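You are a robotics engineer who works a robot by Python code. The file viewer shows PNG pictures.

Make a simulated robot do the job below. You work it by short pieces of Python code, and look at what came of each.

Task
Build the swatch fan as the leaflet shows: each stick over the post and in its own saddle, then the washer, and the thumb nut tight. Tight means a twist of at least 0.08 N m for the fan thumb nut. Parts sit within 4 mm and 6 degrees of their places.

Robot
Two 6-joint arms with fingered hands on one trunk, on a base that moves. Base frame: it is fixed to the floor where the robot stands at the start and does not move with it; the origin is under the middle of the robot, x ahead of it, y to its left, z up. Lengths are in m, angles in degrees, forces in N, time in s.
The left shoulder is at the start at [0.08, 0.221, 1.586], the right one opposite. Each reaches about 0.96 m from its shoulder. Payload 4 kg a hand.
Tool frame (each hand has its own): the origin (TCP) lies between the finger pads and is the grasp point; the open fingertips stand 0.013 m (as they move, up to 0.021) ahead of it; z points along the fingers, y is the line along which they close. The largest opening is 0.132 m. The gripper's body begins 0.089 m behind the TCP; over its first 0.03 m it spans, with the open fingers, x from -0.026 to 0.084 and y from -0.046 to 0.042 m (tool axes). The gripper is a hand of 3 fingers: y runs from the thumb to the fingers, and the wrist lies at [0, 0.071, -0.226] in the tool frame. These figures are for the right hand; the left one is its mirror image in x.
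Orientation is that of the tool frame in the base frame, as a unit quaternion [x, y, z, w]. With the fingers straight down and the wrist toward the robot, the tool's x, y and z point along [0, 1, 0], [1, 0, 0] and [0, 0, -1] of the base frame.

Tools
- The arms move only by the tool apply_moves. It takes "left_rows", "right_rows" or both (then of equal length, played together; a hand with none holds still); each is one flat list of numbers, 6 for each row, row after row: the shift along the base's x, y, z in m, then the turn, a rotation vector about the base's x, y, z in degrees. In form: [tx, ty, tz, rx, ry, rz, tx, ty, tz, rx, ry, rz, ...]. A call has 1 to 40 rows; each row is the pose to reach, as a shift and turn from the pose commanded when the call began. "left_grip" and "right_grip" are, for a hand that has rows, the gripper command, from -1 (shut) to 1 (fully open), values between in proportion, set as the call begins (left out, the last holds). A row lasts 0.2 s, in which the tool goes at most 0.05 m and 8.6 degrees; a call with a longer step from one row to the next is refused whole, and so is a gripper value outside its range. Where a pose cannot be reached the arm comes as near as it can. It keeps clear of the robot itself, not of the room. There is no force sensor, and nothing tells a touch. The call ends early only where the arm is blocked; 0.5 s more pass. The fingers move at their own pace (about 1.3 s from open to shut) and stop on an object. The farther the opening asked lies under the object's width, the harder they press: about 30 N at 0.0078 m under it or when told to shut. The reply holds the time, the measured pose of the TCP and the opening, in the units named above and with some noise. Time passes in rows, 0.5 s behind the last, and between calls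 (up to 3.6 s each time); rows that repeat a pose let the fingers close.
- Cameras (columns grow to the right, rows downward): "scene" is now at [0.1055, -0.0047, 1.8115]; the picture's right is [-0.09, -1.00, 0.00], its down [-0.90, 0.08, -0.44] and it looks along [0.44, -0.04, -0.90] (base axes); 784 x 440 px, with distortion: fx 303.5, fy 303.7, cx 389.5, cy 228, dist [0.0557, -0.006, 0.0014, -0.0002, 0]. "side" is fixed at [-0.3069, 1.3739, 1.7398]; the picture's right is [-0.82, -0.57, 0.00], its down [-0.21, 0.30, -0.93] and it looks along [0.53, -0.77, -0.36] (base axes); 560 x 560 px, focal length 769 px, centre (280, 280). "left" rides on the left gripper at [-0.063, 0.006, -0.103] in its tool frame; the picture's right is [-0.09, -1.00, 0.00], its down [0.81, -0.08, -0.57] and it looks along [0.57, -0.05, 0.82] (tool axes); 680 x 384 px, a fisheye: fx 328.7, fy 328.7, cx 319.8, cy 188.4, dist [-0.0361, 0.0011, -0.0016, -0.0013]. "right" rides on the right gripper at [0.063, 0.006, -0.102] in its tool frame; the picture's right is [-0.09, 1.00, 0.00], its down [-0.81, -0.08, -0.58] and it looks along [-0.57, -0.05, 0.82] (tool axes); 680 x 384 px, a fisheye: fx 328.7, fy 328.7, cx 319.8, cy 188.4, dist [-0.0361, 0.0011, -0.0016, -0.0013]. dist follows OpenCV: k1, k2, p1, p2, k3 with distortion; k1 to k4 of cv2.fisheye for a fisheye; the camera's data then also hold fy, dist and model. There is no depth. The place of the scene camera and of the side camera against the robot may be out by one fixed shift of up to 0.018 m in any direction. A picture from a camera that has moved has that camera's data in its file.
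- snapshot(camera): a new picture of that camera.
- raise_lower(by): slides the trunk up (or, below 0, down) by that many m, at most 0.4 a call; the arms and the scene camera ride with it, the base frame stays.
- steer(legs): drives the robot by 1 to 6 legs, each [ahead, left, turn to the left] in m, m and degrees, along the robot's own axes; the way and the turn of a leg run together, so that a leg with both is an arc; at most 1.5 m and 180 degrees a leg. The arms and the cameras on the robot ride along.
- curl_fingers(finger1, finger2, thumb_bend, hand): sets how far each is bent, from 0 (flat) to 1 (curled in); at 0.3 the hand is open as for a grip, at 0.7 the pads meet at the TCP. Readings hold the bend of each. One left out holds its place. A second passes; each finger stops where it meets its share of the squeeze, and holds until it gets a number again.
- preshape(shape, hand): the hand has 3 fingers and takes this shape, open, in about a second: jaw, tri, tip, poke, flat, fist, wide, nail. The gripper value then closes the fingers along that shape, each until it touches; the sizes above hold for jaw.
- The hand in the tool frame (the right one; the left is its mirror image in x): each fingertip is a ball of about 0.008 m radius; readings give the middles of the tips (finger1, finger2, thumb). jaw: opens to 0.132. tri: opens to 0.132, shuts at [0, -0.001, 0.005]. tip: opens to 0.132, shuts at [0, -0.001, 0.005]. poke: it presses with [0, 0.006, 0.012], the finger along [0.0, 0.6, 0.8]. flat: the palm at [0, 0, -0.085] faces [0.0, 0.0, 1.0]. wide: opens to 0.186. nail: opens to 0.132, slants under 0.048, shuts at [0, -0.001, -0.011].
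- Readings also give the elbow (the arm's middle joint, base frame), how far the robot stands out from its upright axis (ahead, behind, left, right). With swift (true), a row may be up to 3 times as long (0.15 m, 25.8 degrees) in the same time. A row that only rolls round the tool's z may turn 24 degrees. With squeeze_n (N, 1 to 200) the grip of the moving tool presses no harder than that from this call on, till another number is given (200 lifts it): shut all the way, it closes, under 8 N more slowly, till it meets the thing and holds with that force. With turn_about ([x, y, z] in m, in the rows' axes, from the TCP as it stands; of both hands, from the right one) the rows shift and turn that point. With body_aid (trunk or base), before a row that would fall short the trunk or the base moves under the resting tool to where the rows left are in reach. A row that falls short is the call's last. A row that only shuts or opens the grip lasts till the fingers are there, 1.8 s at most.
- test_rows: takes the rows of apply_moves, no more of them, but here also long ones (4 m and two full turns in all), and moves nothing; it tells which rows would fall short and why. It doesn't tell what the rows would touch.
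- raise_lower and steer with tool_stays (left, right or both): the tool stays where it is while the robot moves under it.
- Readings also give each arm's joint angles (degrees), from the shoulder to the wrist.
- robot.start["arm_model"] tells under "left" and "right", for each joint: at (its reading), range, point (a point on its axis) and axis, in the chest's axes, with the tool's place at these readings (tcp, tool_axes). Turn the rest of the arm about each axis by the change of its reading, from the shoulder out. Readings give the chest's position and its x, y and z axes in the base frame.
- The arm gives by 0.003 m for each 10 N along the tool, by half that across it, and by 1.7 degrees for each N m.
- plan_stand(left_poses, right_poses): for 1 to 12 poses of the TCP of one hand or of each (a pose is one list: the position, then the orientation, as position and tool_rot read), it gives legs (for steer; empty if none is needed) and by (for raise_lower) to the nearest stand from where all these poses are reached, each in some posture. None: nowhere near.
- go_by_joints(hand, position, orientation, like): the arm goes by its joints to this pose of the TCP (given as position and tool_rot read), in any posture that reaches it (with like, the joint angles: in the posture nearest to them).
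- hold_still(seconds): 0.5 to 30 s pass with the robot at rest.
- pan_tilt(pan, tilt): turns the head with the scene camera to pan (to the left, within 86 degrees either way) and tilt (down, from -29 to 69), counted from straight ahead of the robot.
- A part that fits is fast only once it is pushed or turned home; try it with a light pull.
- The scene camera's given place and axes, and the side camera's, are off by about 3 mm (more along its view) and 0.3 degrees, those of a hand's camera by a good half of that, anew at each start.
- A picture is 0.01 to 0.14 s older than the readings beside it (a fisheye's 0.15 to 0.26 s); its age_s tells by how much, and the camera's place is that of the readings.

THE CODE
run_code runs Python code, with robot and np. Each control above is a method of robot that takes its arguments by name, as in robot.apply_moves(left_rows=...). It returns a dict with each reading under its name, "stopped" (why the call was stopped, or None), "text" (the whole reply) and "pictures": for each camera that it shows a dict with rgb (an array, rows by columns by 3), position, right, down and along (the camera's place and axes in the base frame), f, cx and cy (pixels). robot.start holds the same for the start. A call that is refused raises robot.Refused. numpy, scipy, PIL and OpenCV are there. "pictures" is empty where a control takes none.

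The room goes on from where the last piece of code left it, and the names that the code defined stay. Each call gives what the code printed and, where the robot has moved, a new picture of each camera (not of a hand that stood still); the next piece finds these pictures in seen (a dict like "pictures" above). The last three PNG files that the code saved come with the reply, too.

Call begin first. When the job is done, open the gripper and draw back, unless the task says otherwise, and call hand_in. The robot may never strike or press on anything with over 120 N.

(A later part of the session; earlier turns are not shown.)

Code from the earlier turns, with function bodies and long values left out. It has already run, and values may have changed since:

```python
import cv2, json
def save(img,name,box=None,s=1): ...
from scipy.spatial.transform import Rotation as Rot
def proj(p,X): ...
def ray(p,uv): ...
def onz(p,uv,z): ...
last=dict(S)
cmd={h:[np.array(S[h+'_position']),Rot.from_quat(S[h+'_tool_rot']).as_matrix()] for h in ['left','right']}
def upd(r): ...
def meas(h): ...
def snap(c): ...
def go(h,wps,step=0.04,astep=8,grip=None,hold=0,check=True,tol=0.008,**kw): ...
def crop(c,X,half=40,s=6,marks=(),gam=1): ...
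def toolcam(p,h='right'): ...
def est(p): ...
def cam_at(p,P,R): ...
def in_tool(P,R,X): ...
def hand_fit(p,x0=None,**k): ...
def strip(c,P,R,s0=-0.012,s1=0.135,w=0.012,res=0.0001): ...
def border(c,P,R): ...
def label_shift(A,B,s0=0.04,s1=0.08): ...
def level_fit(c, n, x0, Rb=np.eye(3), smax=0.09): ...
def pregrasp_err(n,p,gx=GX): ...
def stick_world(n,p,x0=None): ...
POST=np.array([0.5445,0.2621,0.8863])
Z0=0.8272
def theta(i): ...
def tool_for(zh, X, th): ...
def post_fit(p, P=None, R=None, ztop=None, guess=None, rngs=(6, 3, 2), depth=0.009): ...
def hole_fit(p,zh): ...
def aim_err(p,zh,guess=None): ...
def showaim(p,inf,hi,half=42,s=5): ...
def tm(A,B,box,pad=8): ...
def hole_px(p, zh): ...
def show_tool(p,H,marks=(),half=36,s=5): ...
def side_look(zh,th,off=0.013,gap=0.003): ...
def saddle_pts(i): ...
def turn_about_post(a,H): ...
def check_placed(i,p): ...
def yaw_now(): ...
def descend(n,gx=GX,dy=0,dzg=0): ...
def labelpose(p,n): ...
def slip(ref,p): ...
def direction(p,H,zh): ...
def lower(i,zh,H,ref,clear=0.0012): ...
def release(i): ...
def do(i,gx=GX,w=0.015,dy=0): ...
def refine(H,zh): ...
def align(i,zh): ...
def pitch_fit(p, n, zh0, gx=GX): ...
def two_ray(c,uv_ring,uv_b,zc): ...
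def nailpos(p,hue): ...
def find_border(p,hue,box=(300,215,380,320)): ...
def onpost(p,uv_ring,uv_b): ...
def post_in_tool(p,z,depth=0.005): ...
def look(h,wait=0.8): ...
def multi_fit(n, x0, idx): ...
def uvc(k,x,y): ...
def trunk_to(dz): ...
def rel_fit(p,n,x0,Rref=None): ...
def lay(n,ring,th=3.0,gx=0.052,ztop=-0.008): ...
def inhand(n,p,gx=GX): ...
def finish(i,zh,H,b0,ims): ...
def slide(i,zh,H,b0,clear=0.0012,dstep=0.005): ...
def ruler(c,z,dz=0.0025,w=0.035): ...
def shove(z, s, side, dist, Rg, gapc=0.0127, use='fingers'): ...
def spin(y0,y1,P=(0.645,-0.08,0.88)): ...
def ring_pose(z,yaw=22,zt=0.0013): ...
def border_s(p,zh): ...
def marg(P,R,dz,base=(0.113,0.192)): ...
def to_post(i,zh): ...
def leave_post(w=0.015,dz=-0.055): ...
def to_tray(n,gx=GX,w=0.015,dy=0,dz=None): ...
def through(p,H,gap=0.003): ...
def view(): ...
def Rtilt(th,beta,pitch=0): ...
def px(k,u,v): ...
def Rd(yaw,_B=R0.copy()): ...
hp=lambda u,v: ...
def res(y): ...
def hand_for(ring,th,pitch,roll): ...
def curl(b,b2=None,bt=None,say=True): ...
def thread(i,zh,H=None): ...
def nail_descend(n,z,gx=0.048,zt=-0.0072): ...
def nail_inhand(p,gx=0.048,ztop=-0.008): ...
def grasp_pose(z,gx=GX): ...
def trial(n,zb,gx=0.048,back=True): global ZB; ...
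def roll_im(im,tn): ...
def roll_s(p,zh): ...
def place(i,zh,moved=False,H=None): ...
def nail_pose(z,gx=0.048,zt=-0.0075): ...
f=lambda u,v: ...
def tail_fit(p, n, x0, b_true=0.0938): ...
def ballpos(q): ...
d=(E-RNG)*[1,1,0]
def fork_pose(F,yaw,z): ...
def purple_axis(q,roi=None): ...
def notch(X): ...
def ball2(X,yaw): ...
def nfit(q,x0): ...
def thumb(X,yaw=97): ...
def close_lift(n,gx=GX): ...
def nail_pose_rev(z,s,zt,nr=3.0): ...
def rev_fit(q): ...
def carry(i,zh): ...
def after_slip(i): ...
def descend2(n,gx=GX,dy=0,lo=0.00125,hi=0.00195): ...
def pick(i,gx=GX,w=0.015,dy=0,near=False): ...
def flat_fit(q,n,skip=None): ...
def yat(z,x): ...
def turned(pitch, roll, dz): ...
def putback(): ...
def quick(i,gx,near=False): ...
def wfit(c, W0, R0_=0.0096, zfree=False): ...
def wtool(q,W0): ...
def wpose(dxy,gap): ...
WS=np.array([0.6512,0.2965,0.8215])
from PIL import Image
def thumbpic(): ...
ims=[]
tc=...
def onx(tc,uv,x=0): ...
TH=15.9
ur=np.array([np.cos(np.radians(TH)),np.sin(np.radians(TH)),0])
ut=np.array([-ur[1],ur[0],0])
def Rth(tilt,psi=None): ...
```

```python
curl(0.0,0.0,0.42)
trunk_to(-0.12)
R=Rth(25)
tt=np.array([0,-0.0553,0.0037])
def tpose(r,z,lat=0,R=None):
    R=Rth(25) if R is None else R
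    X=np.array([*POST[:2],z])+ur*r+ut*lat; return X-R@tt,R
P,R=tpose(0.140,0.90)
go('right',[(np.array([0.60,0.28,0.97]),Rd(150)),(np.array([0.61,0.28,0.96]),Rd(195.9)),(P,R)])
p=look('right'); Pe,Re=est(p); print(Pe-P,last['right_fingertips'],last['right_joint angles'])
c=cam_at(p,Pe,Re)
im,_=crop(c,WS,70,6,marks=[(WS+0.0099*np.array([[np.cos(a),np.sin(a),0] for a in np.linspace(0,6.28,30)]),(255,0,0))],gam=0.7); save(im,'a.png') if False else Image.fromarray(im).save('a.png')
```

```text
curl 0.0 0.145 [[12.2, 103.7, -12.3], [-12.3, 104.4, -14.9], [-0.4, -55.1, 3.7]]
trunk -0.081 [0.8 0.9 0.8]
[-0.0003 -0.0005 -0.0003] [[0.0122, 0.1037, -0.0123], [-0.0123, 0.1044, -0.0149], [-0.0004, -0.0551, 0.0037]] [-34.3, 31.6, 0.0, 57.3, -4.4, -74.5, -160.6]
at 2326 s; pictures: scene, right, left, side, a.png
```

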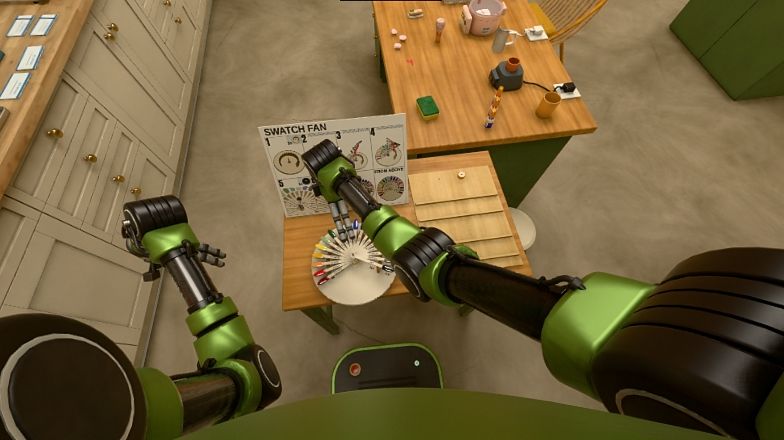

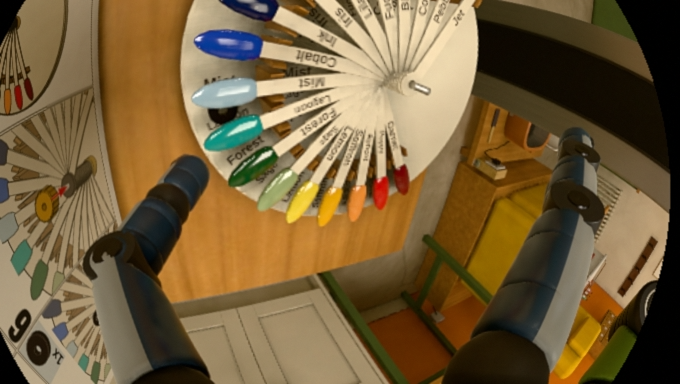

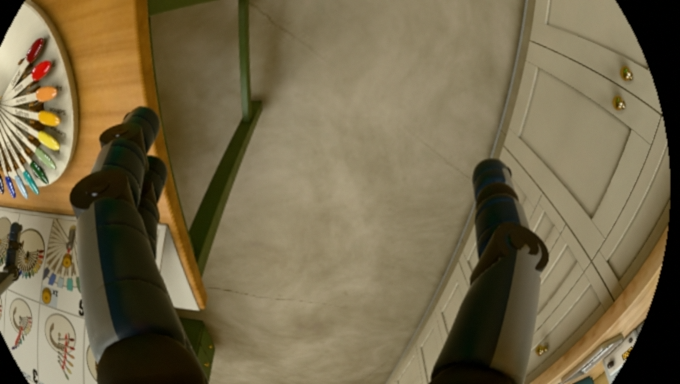

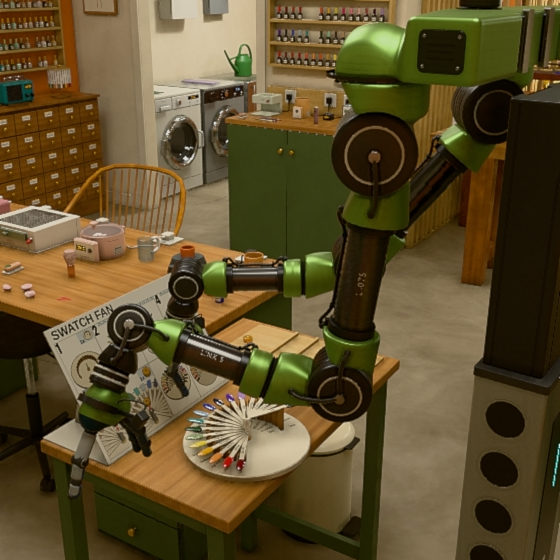

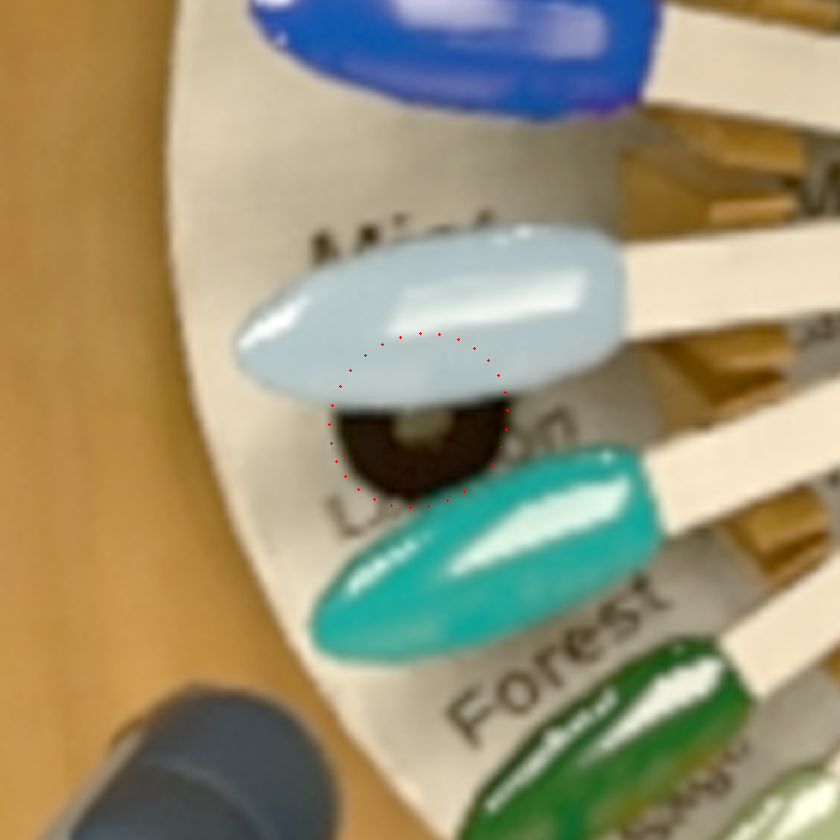

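```python
im,(u0,v0,s)=crop(c,WS,70,6)
def pol(X): d=np.array(X)-POST; return round(float(d@ur)*1000,1),round(float(d@ut)*1000,1)
for nm,z,pts in (('Mist',0.848,[(237,350),(300,400),(360,410),(450,403),(560,385)]),('Lagoon',0.8456,[(310,625),(350,560),(420,510),(500,465),(590,445)])):
    print(nm,[pol(onz(c,(u0+u/s,v0+v/s),z)) for u,v in pts])
print('washer',pol(onz(c,(u0+424/s,v0+421/s),0.8215)))
go('right',[tpose(0.152,0.86),tpose(0.140,0.838)],step=0.015)
p=look('right'); Pe,Re=est(p); print('ball',pol(Pe+Re@tt),(Pe+Re@tt)[2])
c=cam_at(p,Pe,Re); Image.fromarray(crop(c,WS,70,6,gam=0.7)[0]).save('a.png')
```

```text
Mist [(129.5, -17.2), (124.9, -10.7), (119.7, -8.0), (111.3, -6.1), (100.6, -4.7)]
Lagoon [(129.6, 12.5), (124.1, 7.2), (116.2, 4.4), (107.6, 2.4), (98.5, 3.1)]
washer (111.5, 4.0)
ball (139.8, -0.3) 0.8382979174338072
at 2329 s; pictures: scene, right, side, a.png
```

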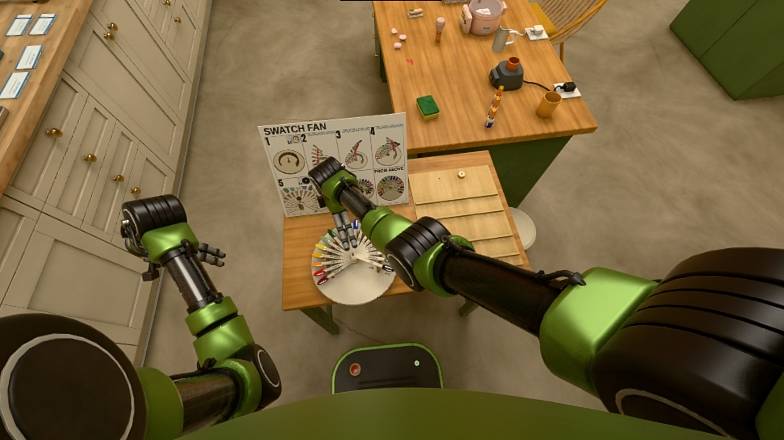

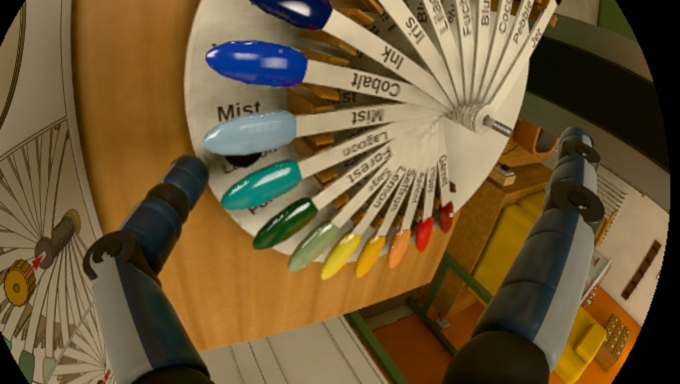

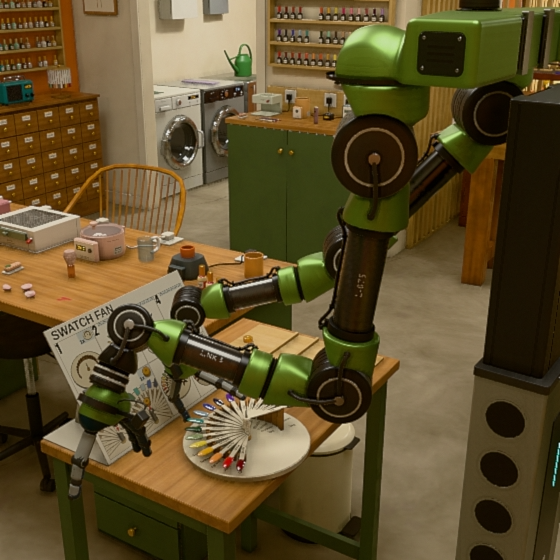

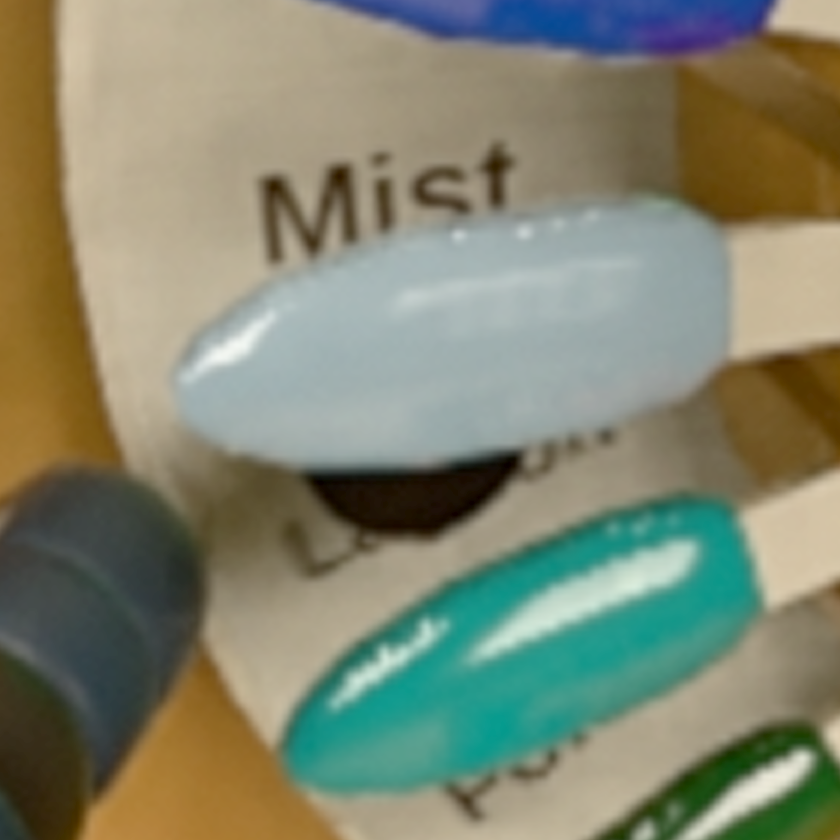

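```python
R33=Rth(33)
go('right',[tpose(0.148,0.85)],step=0.015)
trunk_to(-0.14)
print([round(marg(*tpose(r,0.83,R=R33),-0.13)) for r in (0.11,0.16)])
go('right',[tpose(0.148,0.85,R=R33),tpose(0.138,0.834,-0.001,R=R33)],step=0.015,astep=4)
def where():
    p=look('right'); Pe,Re=est(p); tip=np.array(last['right_fingertips'][2]); b=Pe+Re@tip
    print('ball',pol(b),b[2].round(4),'cmd',pol(cmd['right'][0]+cmd['right'][1]@tt),(cmd['right'][0]+cmd['right'][1]@tt)[2].round(4),'tip',(tip*1000).round(1)); return cam_at(p,Pe,Re)
c=where()
go('right',[tpose(0.124,0.833,-0.001,R=R33)],step=0.004)
c=where(); Image.fromarray(crop(c,WS,70,6,gam=0.7)[0]).save('a.png')
```

```text
trunk -0.14 [0.7 1.2 1. ]
[11, -51]
ball (136.3, -1.3) 0.8335 cmd (138.0, -1.0) 0.834 tip [ -0.4 -55.1   3.7]
ball (121.9, -1.5) 0.8327 cmd (124.0, -1.0) 0.833 tip [ -0.4 -55.1   3.7]
at 2337 s; pictures: scene, right, left, side, a.png
```

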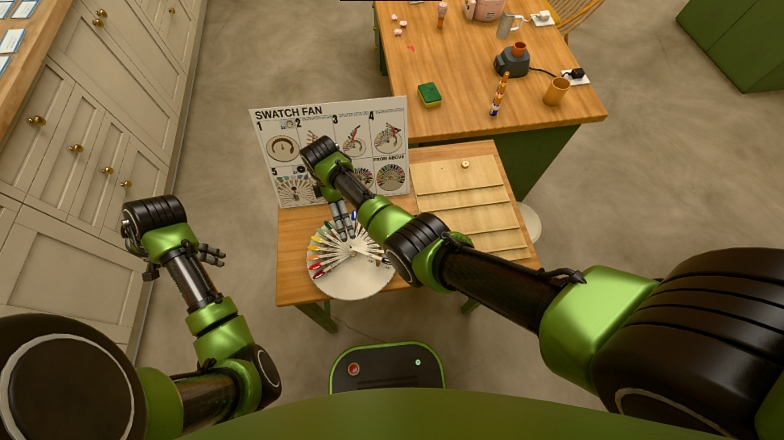

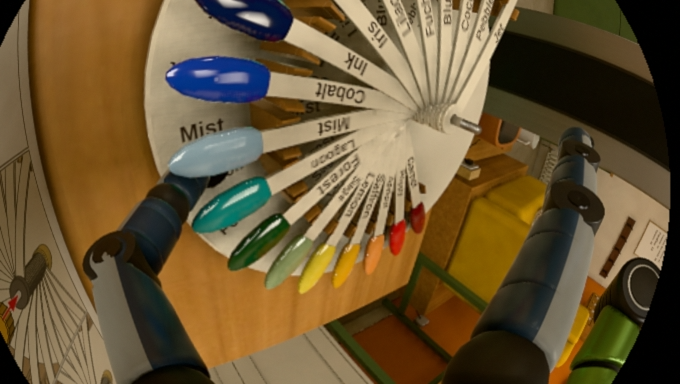

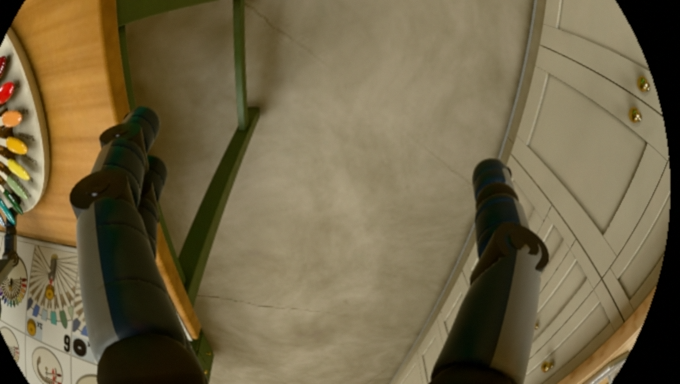

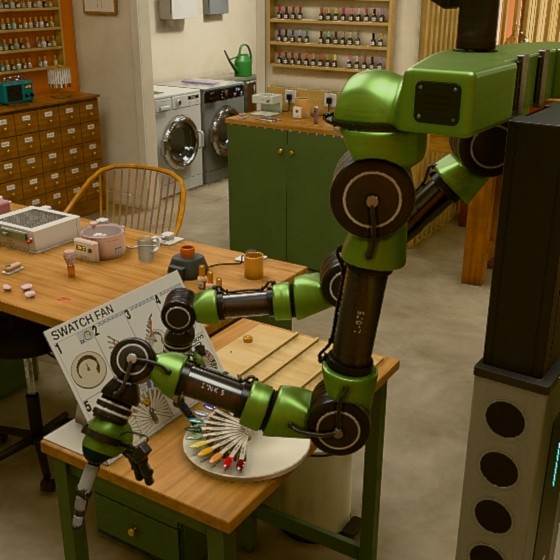

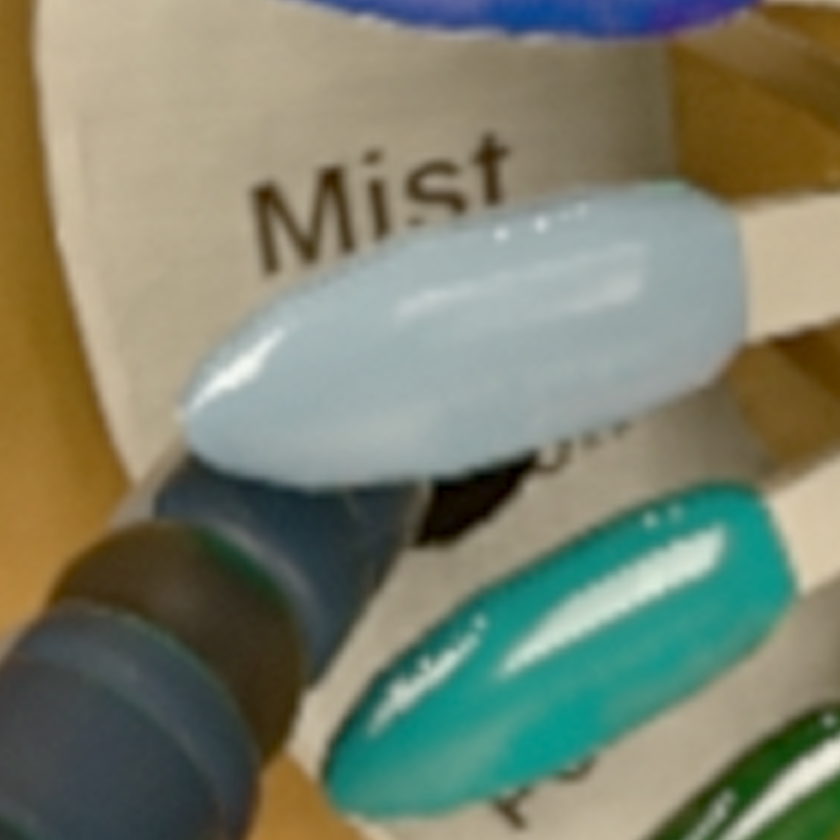

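```python
go('right',[tpose(0.1165,0.8325,0.0,R=R33)],step=0.004)
c=where(); ims=[crop(c,WS,70,4,gam=0.7)[0]]
for z in (0.830,0.8285,0.8272):
    go('right',[tpose(0.1165,z,0.0,R=R33)],step=0.002); c=where()
ims.append(crop(c,WS,70,4,gam=0.7)[0])
go('right',[tpose(0.128,0.8272,0.0,R=R33)],step=0.002); c=where()
ims.append(crop(c,WS,70,4,gam=0.7)[0])
Image.fromarray(np.hstack(ims)).save('a.png')
```

```text
ball (115.1, -1.0) 0.8313 cmd (116.5, 0.0) 0.8325 tip [ -0.4 -55.1   3.7]
ball (115.9, -0.2) 0.8294 cmd (116.5, 0.0) 0.83 tip [ -0.4 -55.1   3.7]
ball (115.6, 0.2) 0.8273 cmd (116.5, 0.0) 0.8285 tip [ -0.4 -55.1   3.7]
ball (115.8, -0.4) 0.8274 cmd (116.5, 0.0) 0.8272 tip [ -0.4 -55.1   3.7]
ball (126.6, -1.2) 0.8264 cmd (128.0, 0.0) 0.8272 tip [ -0.4 -54.9   4.8]
at 2345 s; pictures: scene, right, side, a.png
```

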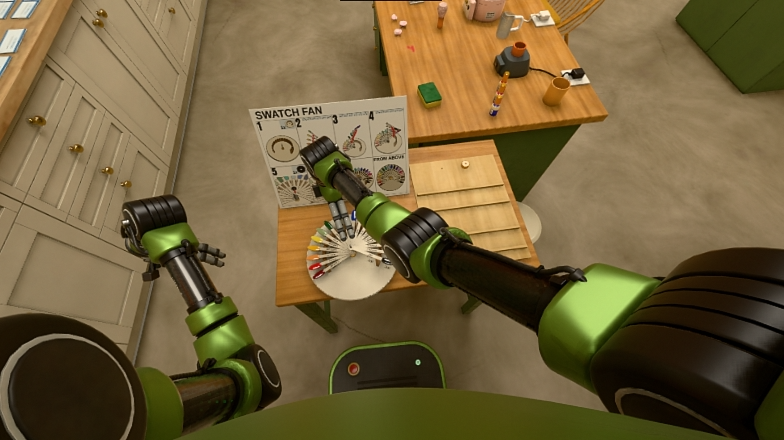

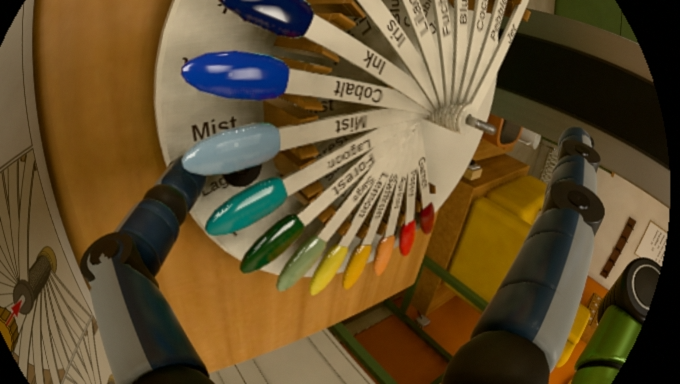

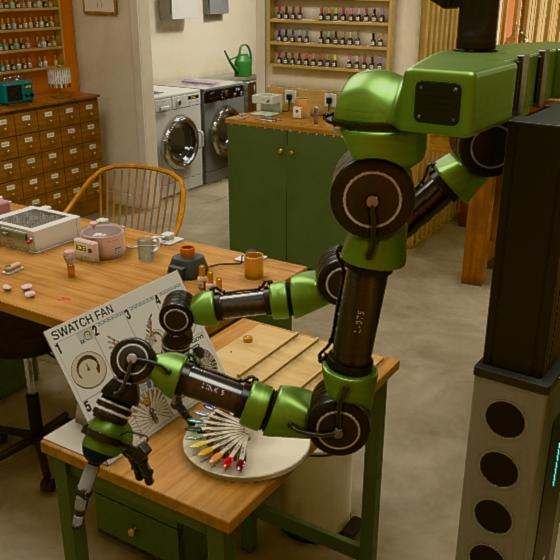

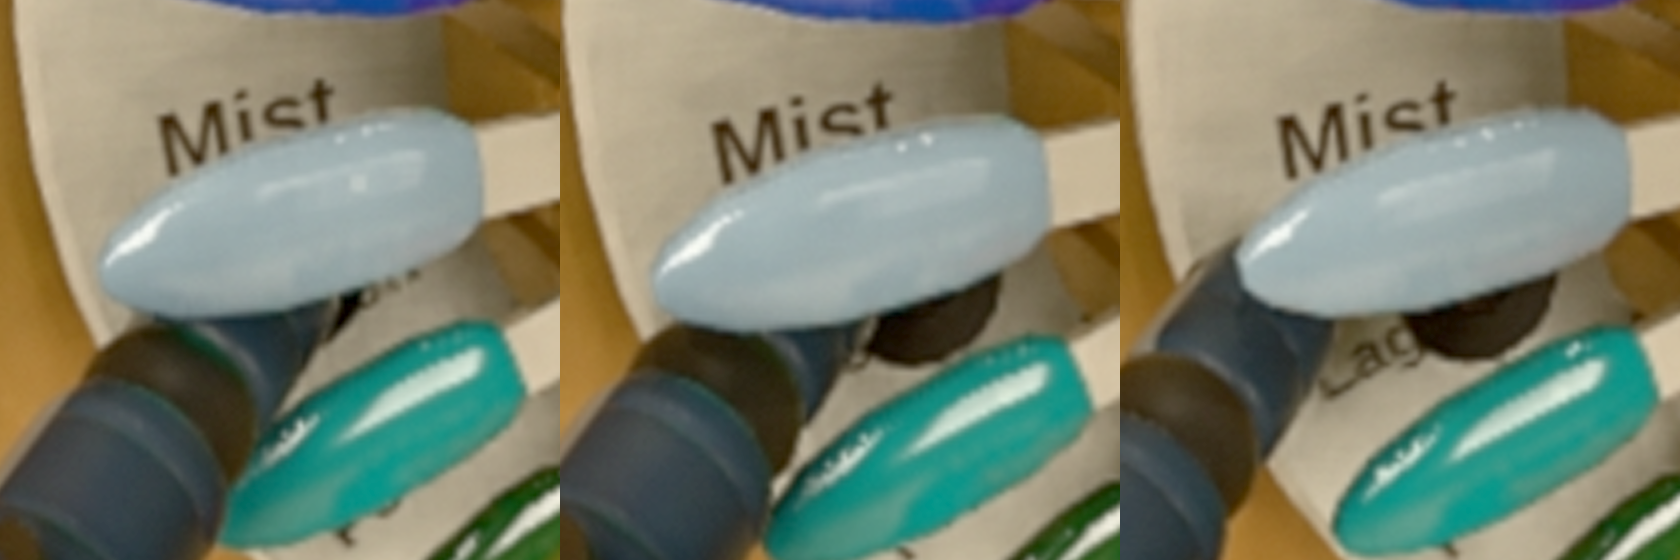

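```python
go('right',[tpose(0.142,0.834,0.0,R=R33),tpose(0.15,0.86,0.0,R=R33)],step=0.01)
VV=[]
for (r,z,lat) in ((0.15,0.875,0.02),(0.14,0.89,0.06),(0.14,0.89,0.09)):
    go('right',[tpose(r,z,lat,R=Rth(25))],step=0.02); p=look('right'); Pe,Re=est(p); VV.append(cam_at(p,Pe,Re))
W1=np.array([*POST[:2],0.8215])+ur*0.1+ut*0.006
ims=[crop(c,W1,50,6,gam=0.7) for c in VV]
Image.fromarray(np.hstack([i[0] for i in ims])).save('a.png'); print([i[1] for i in ims],[pol(c['position']) for c in VV])
```

```text
[(209, 38, 6), (175, -27, 6), (169, -74, 6)] [(140.9, -44.7), (130.5, -3.9), (131.6, 25.1)]
at 2353 s; pictures: scene, right, side, a.png
```

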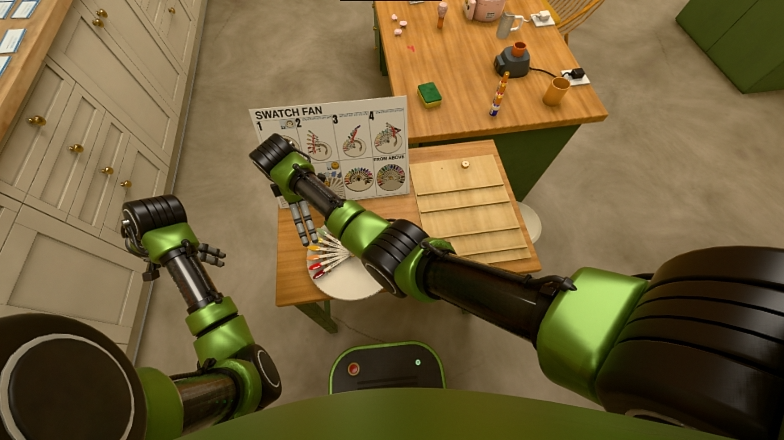

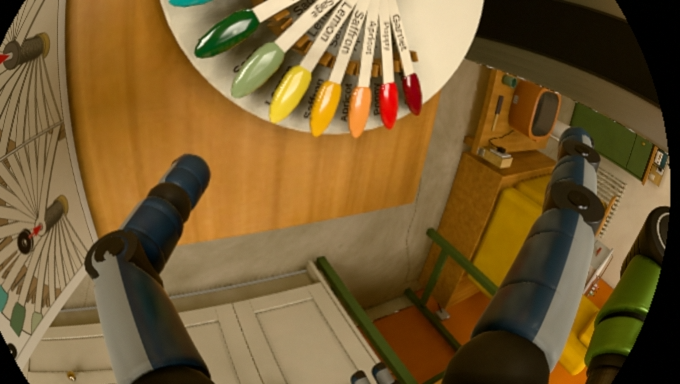

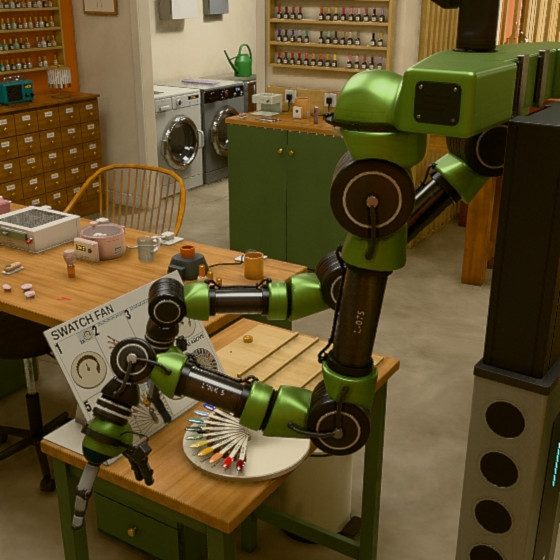

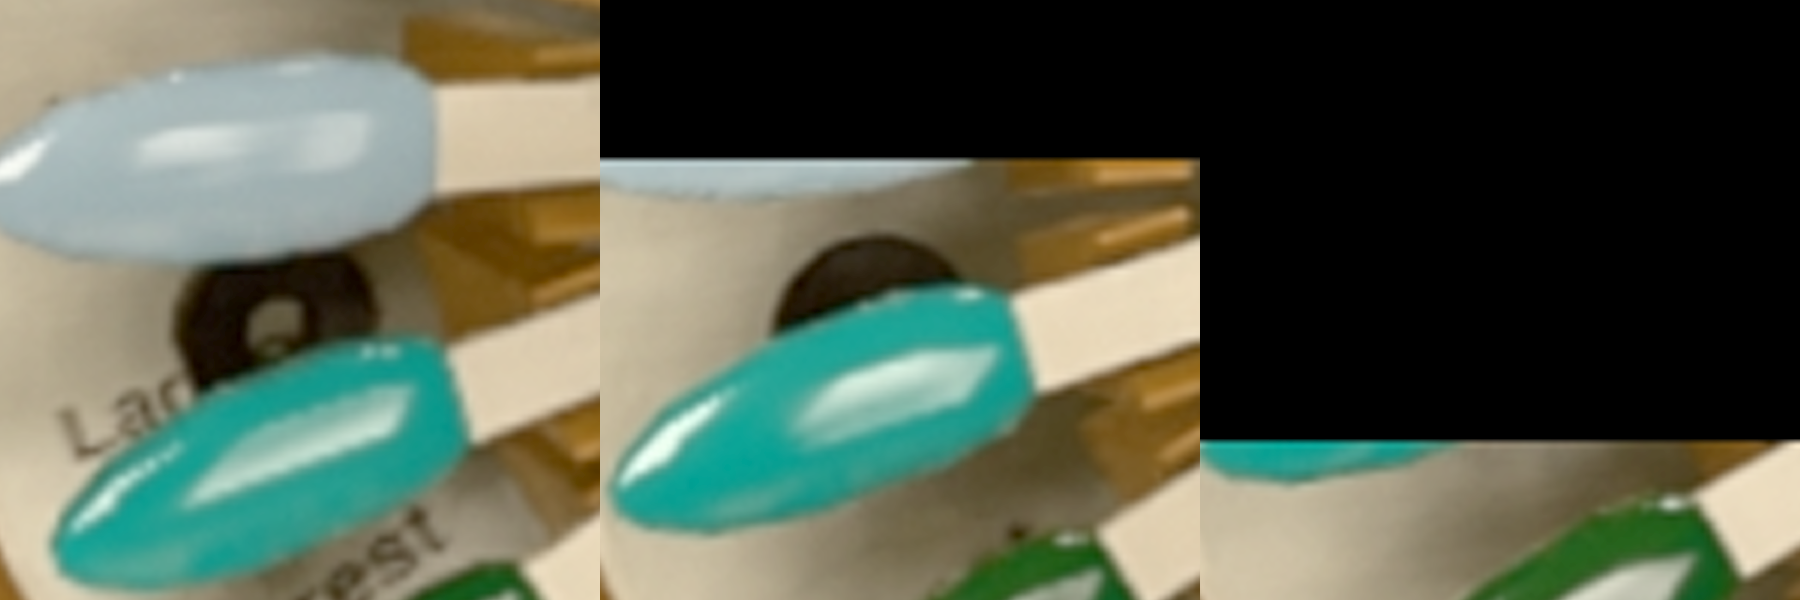

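```python
c=VV[0]; u0,v0,s=ims[0][1]
W1=onz(c,(u0+278/s,v0+325/s),0.8215); print(W1,pol(W1), np.hypot(*(W1-POST)[:2]), np.degrees(np.arctan2(*(W1-POST)[1::-1])))
print([pol(onz(c,(u0+u/s,v0+v/s),0.8205)) for u,v in ((173,330),(382,300))])
c=VV[1]; u0,v0,s=ims[1][1]
print([pol(onz(c,(u0+(u-600)/s,v0+v/s),0.8215)) for u,v in ((772,330),(880,235),(965,285))])
im=np.hstack([crop(c,W1,35,9,marks=[(W1+0.0099*np.array([[np.cos(a),np.sin(a),0] for a in np.linspace(0,6.28,30)]),(255,0,0))],gam=0.5)[0] for c in VV[:2]])
Image.fromarray(im).save('a.png')
```

```text
Traceback (most recent call last):
  File "code307", line 2, in <module>
    W1=onz(c,(u0+278/s,v0+325/s),0.8215); print(W1,pol(W1), np.hypot(*(W1-POST)[:2]), np.degrees(np.arctan2(*(W1-POST)[1::-1])))
                                                            ~~~~~~~~^^^^^^^^^^^^^^^^
TypeError: hypot() takes from 2 to 3 positional arguments but 1 were given
at 2353 s; pictures: none, as the robot has not moved
```

```python
print(np.shape(W1),np.shape(POST))
W1=np.array(W1).reshape(3); print(W1,pol(W1), np.hypot(*(W1-POST)[:2]), np.degrees(np.arctan2(*(W1-POST)[1::-1])))
print([pol(onz(c,(u0+u/s,v0+v/s),0.8205)) for u,v in ((173,330),(382,300))])
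c=VV[1]; u0,v0,s=ims[1][1]
print([pol(onz(c,(u0+(u-600)/s,v0+v/s),0.8215)) for u,v in ((772,330),(880,235),(965,285))])
im=np.hstack([crop(c,W1,35,9,marks=[(W1+0.0099*np.array([[np.cos(a),np.sin(a),0] for a in np.linspace(0,6.28,30)]),(255,0,0))],gam=0.5)[0] for c in VV[:2]])
Image.fromarray(im).save('a.png')
```

```text
(1, 3) (3,)
[0.641  0.2978 0.8215] (102.6, 7.9) 0.10289199100222543 20.30251953384529
[(112.4, 5.9), (91.8, 8.4)]
[(112.4, 5.8), (100.6, -1.0), (93.3, 5.9)]
at 2353 s; pictures: a.png
```

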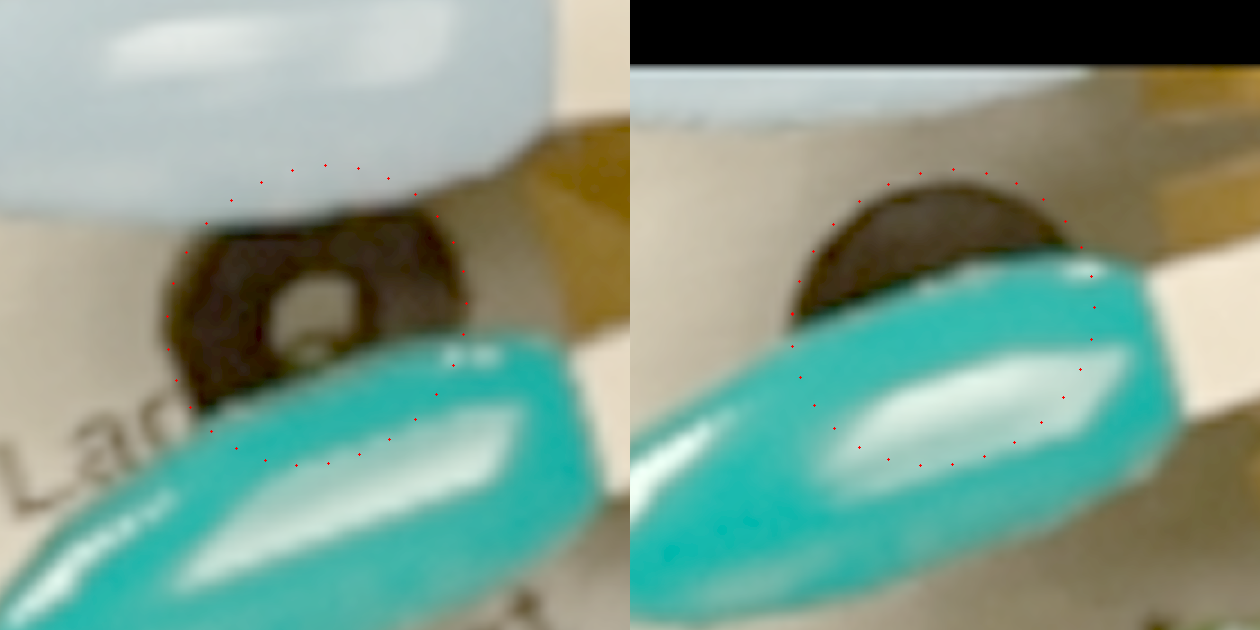

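```python
go('right',[tpose(0.14,0.92,0.09,R=Rth(25))],step=0.02)
def thumbpic2():
    p=snap('right'); tc=toolcam(p)
    im=cv2.resize(p['rgb'],None,fx=3,fy=3,interpolation=cv2.INTER_CUBIC); im=(255*(im/255.)**0.6).astype(np.uint8)
    for y in range(-80,31,10):
        for z in range(-70,21,10):
            q=proj(tc,np.array([[0,y/1000,z/1000]]))[0]
            cv2.circle(im,(int(q[0]*3),int(q[1]*3)),2,(255,0,0) if (y%50==0 or z%50==0) else (0,255,255),-1)
    q=proj(tc,np.array([last['right_fingertips'][2]]))[0]; cv2.circle(im,(int(q[0]*3),int(q[1]*3)),5,(0,255,0),1)
    return im[330:950,280:1180],tc
ims=[]
for bt in (0.68,0.8):
    curl(0.0,0.0,bt); upd(robot.hold_still(seconds=1.2))
    print(last['right_bend'],last['right_fingertips'])
    im,tc=thumbpic2(); ims.append(im)
Image.fromarray(np.hstack(ims)).save('th.png')
```

```text
curl 0.0 0.1033 [[12.2, 103.7, -12.3], [-12.3, 104.4, -14.9], [-0.1, -12.4, 4.1]]
[0.0, 0.0, 0.68] [[0.0122, 0.1037, -0.0123], [-0.0123, 0.1044, -0.0149], [0.0002, -0.0119, 0.0041]]
  curl 0.0 0.0847 [[12.2, 103.7, -12.3], [-12.3, 104.4, -14.9], [0.5, 5.6, -4.0]]
[0.0, 0.0, 0.8] [[0.0122, 0.1037, -0.0123], [-0.0123, 0.1044, -0.0149], [0.0005, 0.0056, -0.004]]
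at 2358 s; pictures: scene, right, side, th.png
```

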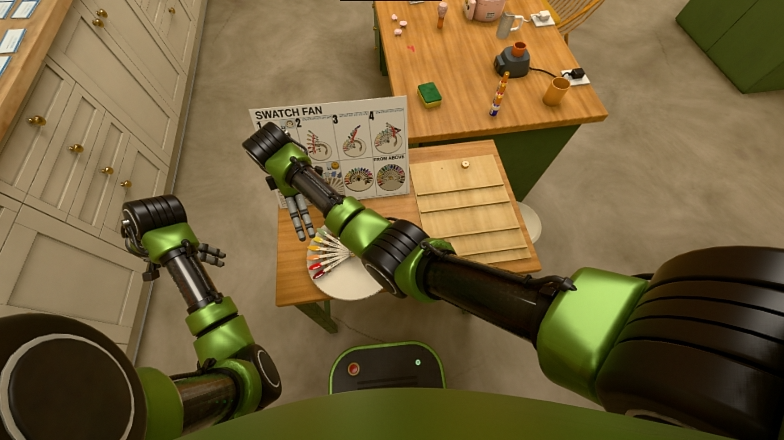

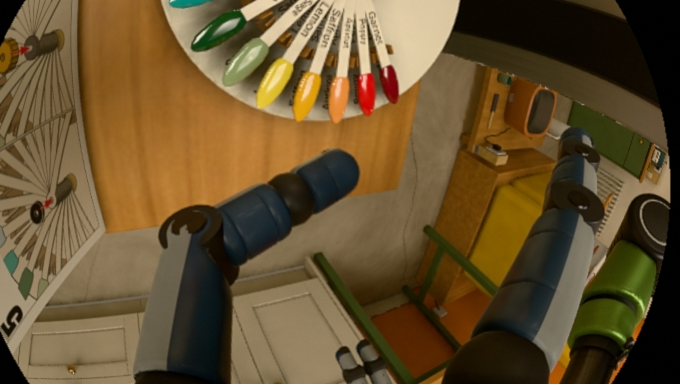

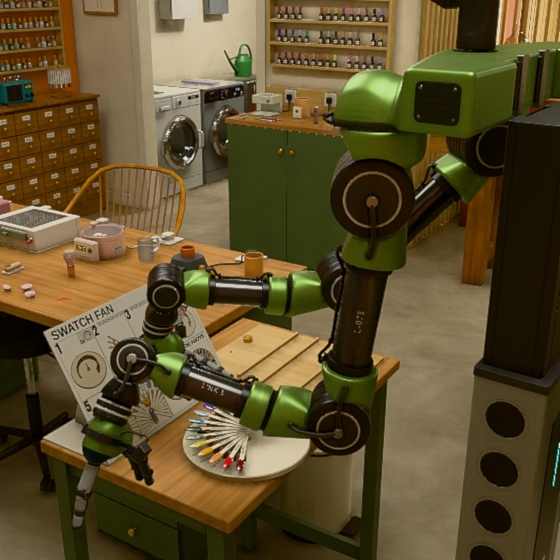

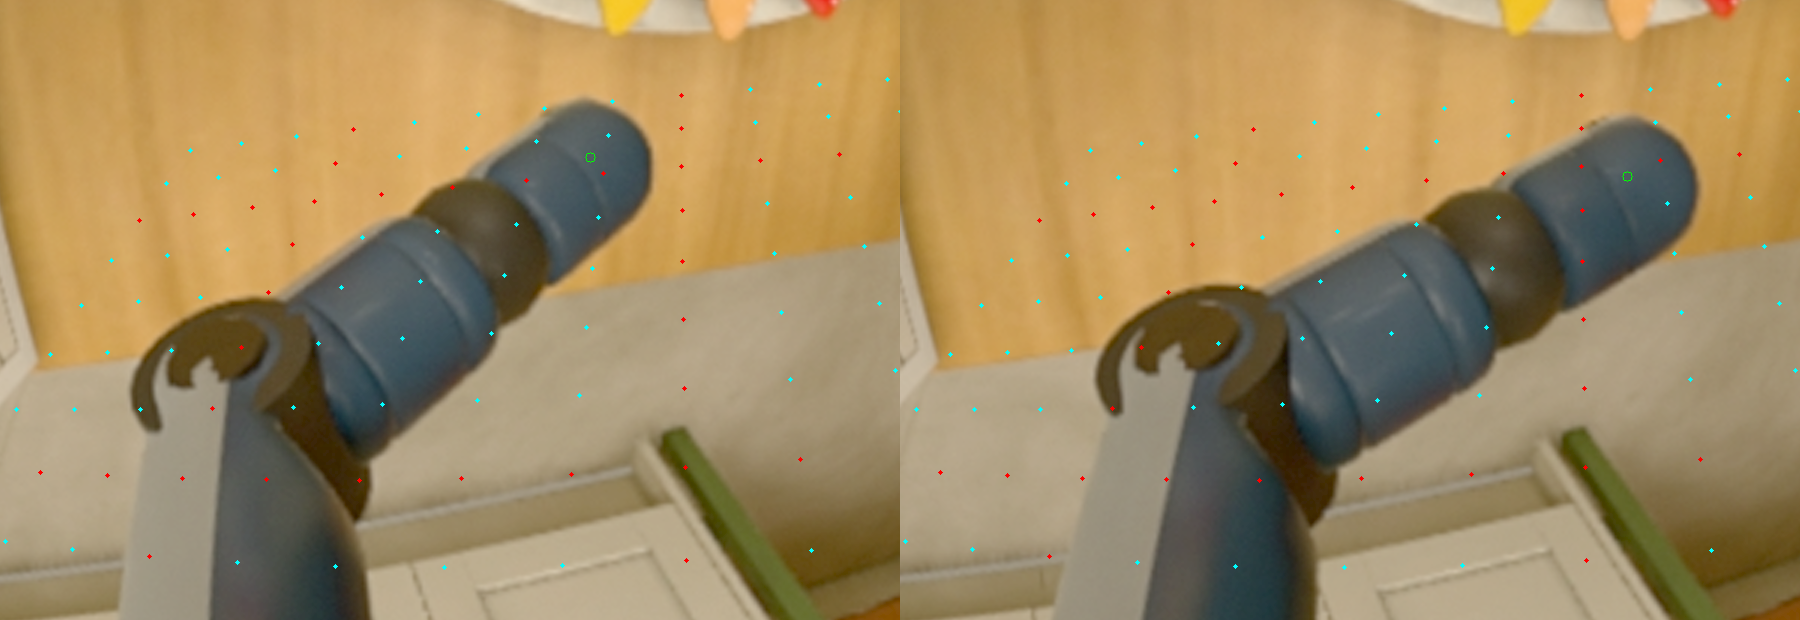

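```python
def T3(u,v): return ((u+280)/3,(v+330)/3)
def rad(a,b,X):
    da=np.array(ray(tc,np.array(T3(*a)))).reshape(3); db=np.array(ray(tc,np.array(T3(*b)))).reshape(3); da/=np.linalg.norm(da); db/=np.linalg.norm(db)
    return np.linalg.norm(X-tc['position'])*np.sin(np.arccos(da@db)/2)*1000
pts=[(728,187),(585,268),(460,345),(335,410)]
Q=np.array([onx(tc,T3(*q)) for q in pts]); print((Q*1000).round(1))
print([round(np.degrees(np.arctan2(Q[i,1]-Q[i+1,1],Q[i,2]-Q[i+1,2])),1) for i in range(3)])
print('ball',rad((700,121),(768,250),Q[0]),'joint',rad((545,200),(625,335),Q[1]),'mid',rad((430,255),(520,418),Q[2]))
```

```text
[[  0.    5.6  -5.6]
 [  0.  -10.9 -19.8]
 [  0.  -23.2 -31.6]
 [  0.  -35.1 -40.6]]
[49.2, 46.5, 52.7]
ball 8.83688409193918 joint 8.670114475665427 mid 9.630946338193107
at 2358 s; pictures: none, as the robot has not moved
```

```python
def nailpts(i):
    th=np.radians(120.86-14*i); e=np.array([np.cos(th),np.sin(th),0]); t=np.array([-e[1],e[0],0]); out=[]
    for r in np.arange(86,131.1,1):
        w=np.interp(r,[86,93,94,100,108,120,125,129,131],[4.7,4.7,7,8.3,8.2,6.4,5.0,2.6,0.3])
        for l in np.linspace(-w,w,9):
            for dz in (0,0.003): out.append(np.array([*POST[:2],Z0+0.0024*i+dz])+e*r/1000+t*l/1000)
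    return np.array(out)
NP={i:nailpts(i) for i in (6,7,8,9)}
def thumb_caps(B,yaw,slope):
    a=np.radians(TH+yaw); d=np.array([np.cos(a)*np.cos(np.radians(slope)),np.sin(a)*np.cos(np.radians(slope)),np.sin(np.radians(slope))])
    return [(B+d*s,r) for s,r in [(x/1000,0.0087) for x in range(0,27,2)]+[(x/1000,0.0098) for x in range(28,50,2)]+[(0.054,0.016)]]
def clear(B,yaw,slope):
    cs=thumb_caps(B,yaw,slope)
    return [round(min(np.linalg.norm(NP[i]-c0,axis=1).min()-r for c0,r in cs)*1000,1) for i in (7,8)]
for back in (0.003,0.006):
  for slope in (10,14,18):
    row=[]
    for yaw in (0,-10,-15,-20,-25,-30):
        a=np.radians(TH+yaw); B=W1-np.array([np.cos(a),np.sin(a),0])*back; B[2]=0.831
        row.append((yaw,clear(B,yaw,slope)))
    print(back,slope,row)
```

```text
0.003 10 [(0, [-1.0, 10.2]), (-10, [0.9, 7.5]), (-15, [1.7, 5.9]), (-20, [2.0, 4.0]), (-25, [2.2, 2.4]), (-30, [2.4, 0.7])]
0.003 14 [(0, [-2.9, 9.6]), (-10, [-0.7, 6.3]), (-15, [0.4, 4.5]), (-20, [0.9, 2.5]), (-25, [1.2, 0.6]), (-30, [1.4, -1.5])]
0.003 18 [(0, [-4.7, 8.9]), (-10, [-2.1, 5.3]), (-15, [-0.9, 3.4]), (-20, [-0.3, 1.2]), (-25, [0.1, -0.9]), (-30, [0.5, -3.3])]
0.006 10 [(0, [-1.6, 9.8]), (-10, [-0.1, 7.0]), (-15, [0.8, 5.5]), (-20, [1.5, 3.4]), (-25, [1.7, 0.9]), (-30, [1.9, -1.3])]
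0.006 14 [(0, [-3.5, 9.0]), (-10, [-1.8, 5.9]), (-15, [-0.8, 4.1]), (-20, [0.2, 2.1]), (-25, [0.5, -0.7]), (-30, [0.8, -3.1])]
0.006 18 [(0, [-5.4, 8.1]), (-10, [-3.4, 4.8]), (-15, [-2.2, 3.0]), (-20, [-1.2, 0.8]), (-25, [-0.7, -1.6]), (-30, [-0.4, -4.1])]
at 2358 s; pictures: none, as the robot has not moved
```

```python
YW=TH-21; ua=np.array([np.cos(np.radians(YW)),np.sin(np.radians(YW)),0]); ub=np.array([-ua[1],ua[0],0])
RF=Rot.from_rotvec(ub*np.radians(28.5)).as_matrix()@Rd(YW+180); tt=np.array([0.0002,0.0056,-0.0046]); OFF=np.zeros(3)
def fpose(a,z,b=0): 
    X=np.array([*W1[:2],z])+ua*a+ub*b; return X-RF@tt-OFF,RF
def ab(X): d=np.array(X).reshape(3)-W1; return round(float(d@ua)*1000,1),round(float(d@ub)*1000,1)
def where2():
    p=look('right'); Pe,Re=est(p); b=Pe+Re@tt; bc=cmd['right'][0]+cmd['right'][1]@tt+OFF
    print('ball',ab(b),b[2].round(4),'aim',ab(bc),bc[2].round(4),'tip',(np.array(last['right_fingertips'][2])*1000).round(1)); c=cam_at(p,Pe,Re); c['d']=b-bc; return c
print([round(marg(*fpose(a,0.831),-0.14)) for a in (-0.005,0.03,0.06)])
go('right',[fpose(0.045,0.90)],step=0.02,astep=5)
go('right',[fpose(0.045,0.85),fpose(0.040,0.8345)],step=0.012); c=where2(); d=[c['d']]
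go('right',[fpose(0.030,0.833)],step=0.004); c=where2(); d.append(c['d'])
Image.fromarray(crop(c,W1+ua*0.02,90,5,gam=0.7)[0]).save('a.png')
```

```text
[31, -51, -53]
Traceback (most recent call last):
  File "code312", line 11, in <module>
    go('right',[fpose(0.045,0.85),fpose(0.040,0.8345)],step=0.012); c=where2(); d=[c['d']]
    ~~^^^^^^^^^^^^^^^^^^^^^^^^^^^^^^^^^^^^^^^^^^^^^^^^^^^^^^^^^^^^
  File "code20", line 9, in go
    if 'every row is in reach' not in t: raise Short(t)
                                         ^^^^^^^^^^^^^^
Short: right hand would fall short: row 4, 5, 6, 7 (row 4: the arm is stretched; short by 0.006 m and 0.0 degrees; the last pose is in reach with the trunk moved by -0.15 m; with body_aid the robot looks for a place from which the rows are in reach)
right fingertips at the last pose, as now bent (base frame): [[0.597, 0.29, 0.888], [0.6, 0.313, 0.889], [0.681, 0.294, 0.833]]
at 2360 s; pictures: scene, right, side
```

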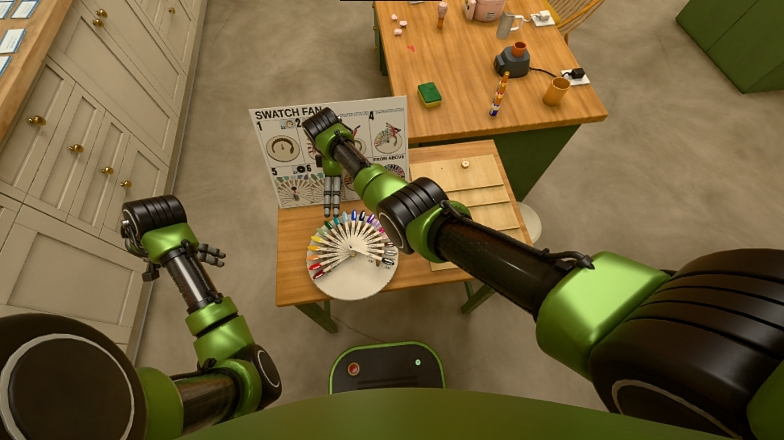

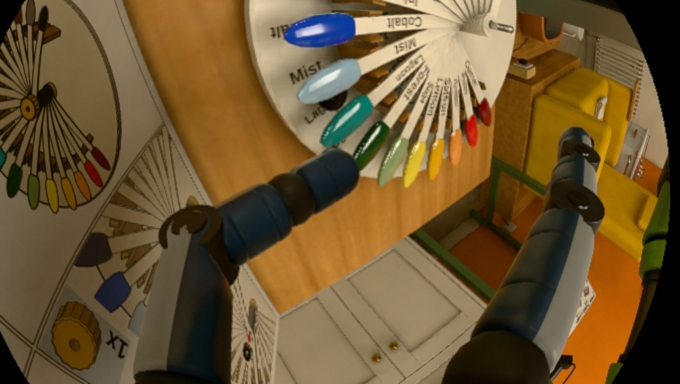

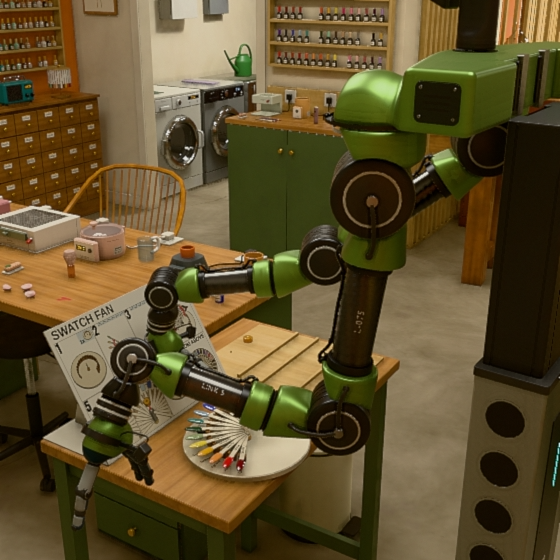

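```python
print(meas('left')[0],cmd['left'][0])
Pl,Rl=meas('left'); cmd['left']=[Pl,Rl]
go('left',[(Pl+np.array([-0.02,0,0.16]),Rl)])
go('right',[fpose(0.033,0.89)],step=0.02)
trunk_to(-0.21)
print([round(marg(*fpose(a,0.831),-0.2)) for a in (-0.005,0.03,0.04)])
go('right',[fpose(0.033,0.865)],step=0.012); c=where2(); OFF=OFF+c['d']
go('right',[fpose(0.033,0.8345)],step=0.008); c=where2()
Image.fromarray(crop(c,W1+ua*0.02,90,5,gam=0.7)[0]).save('a.png')
```

```text
[0.5214 0.6601 0.9202] [0.5327 0.6597 0.926 ]
trunk -0.21 [ 0.1 -1.1 -1.5]
[31, 30, 30]
ball (33.0, -0.2) 0.8659 aim (33.0, -0.0) 0.865 tip [ 0.5  5.6 -4. ]
ball (33.7, 0.8) 0.8336 aim (33.0, -0.0) 0.8345 tip [ 0.5  5.6 -4. ]
at 2370 s; pictures: scene, right, left, side, a.png
```

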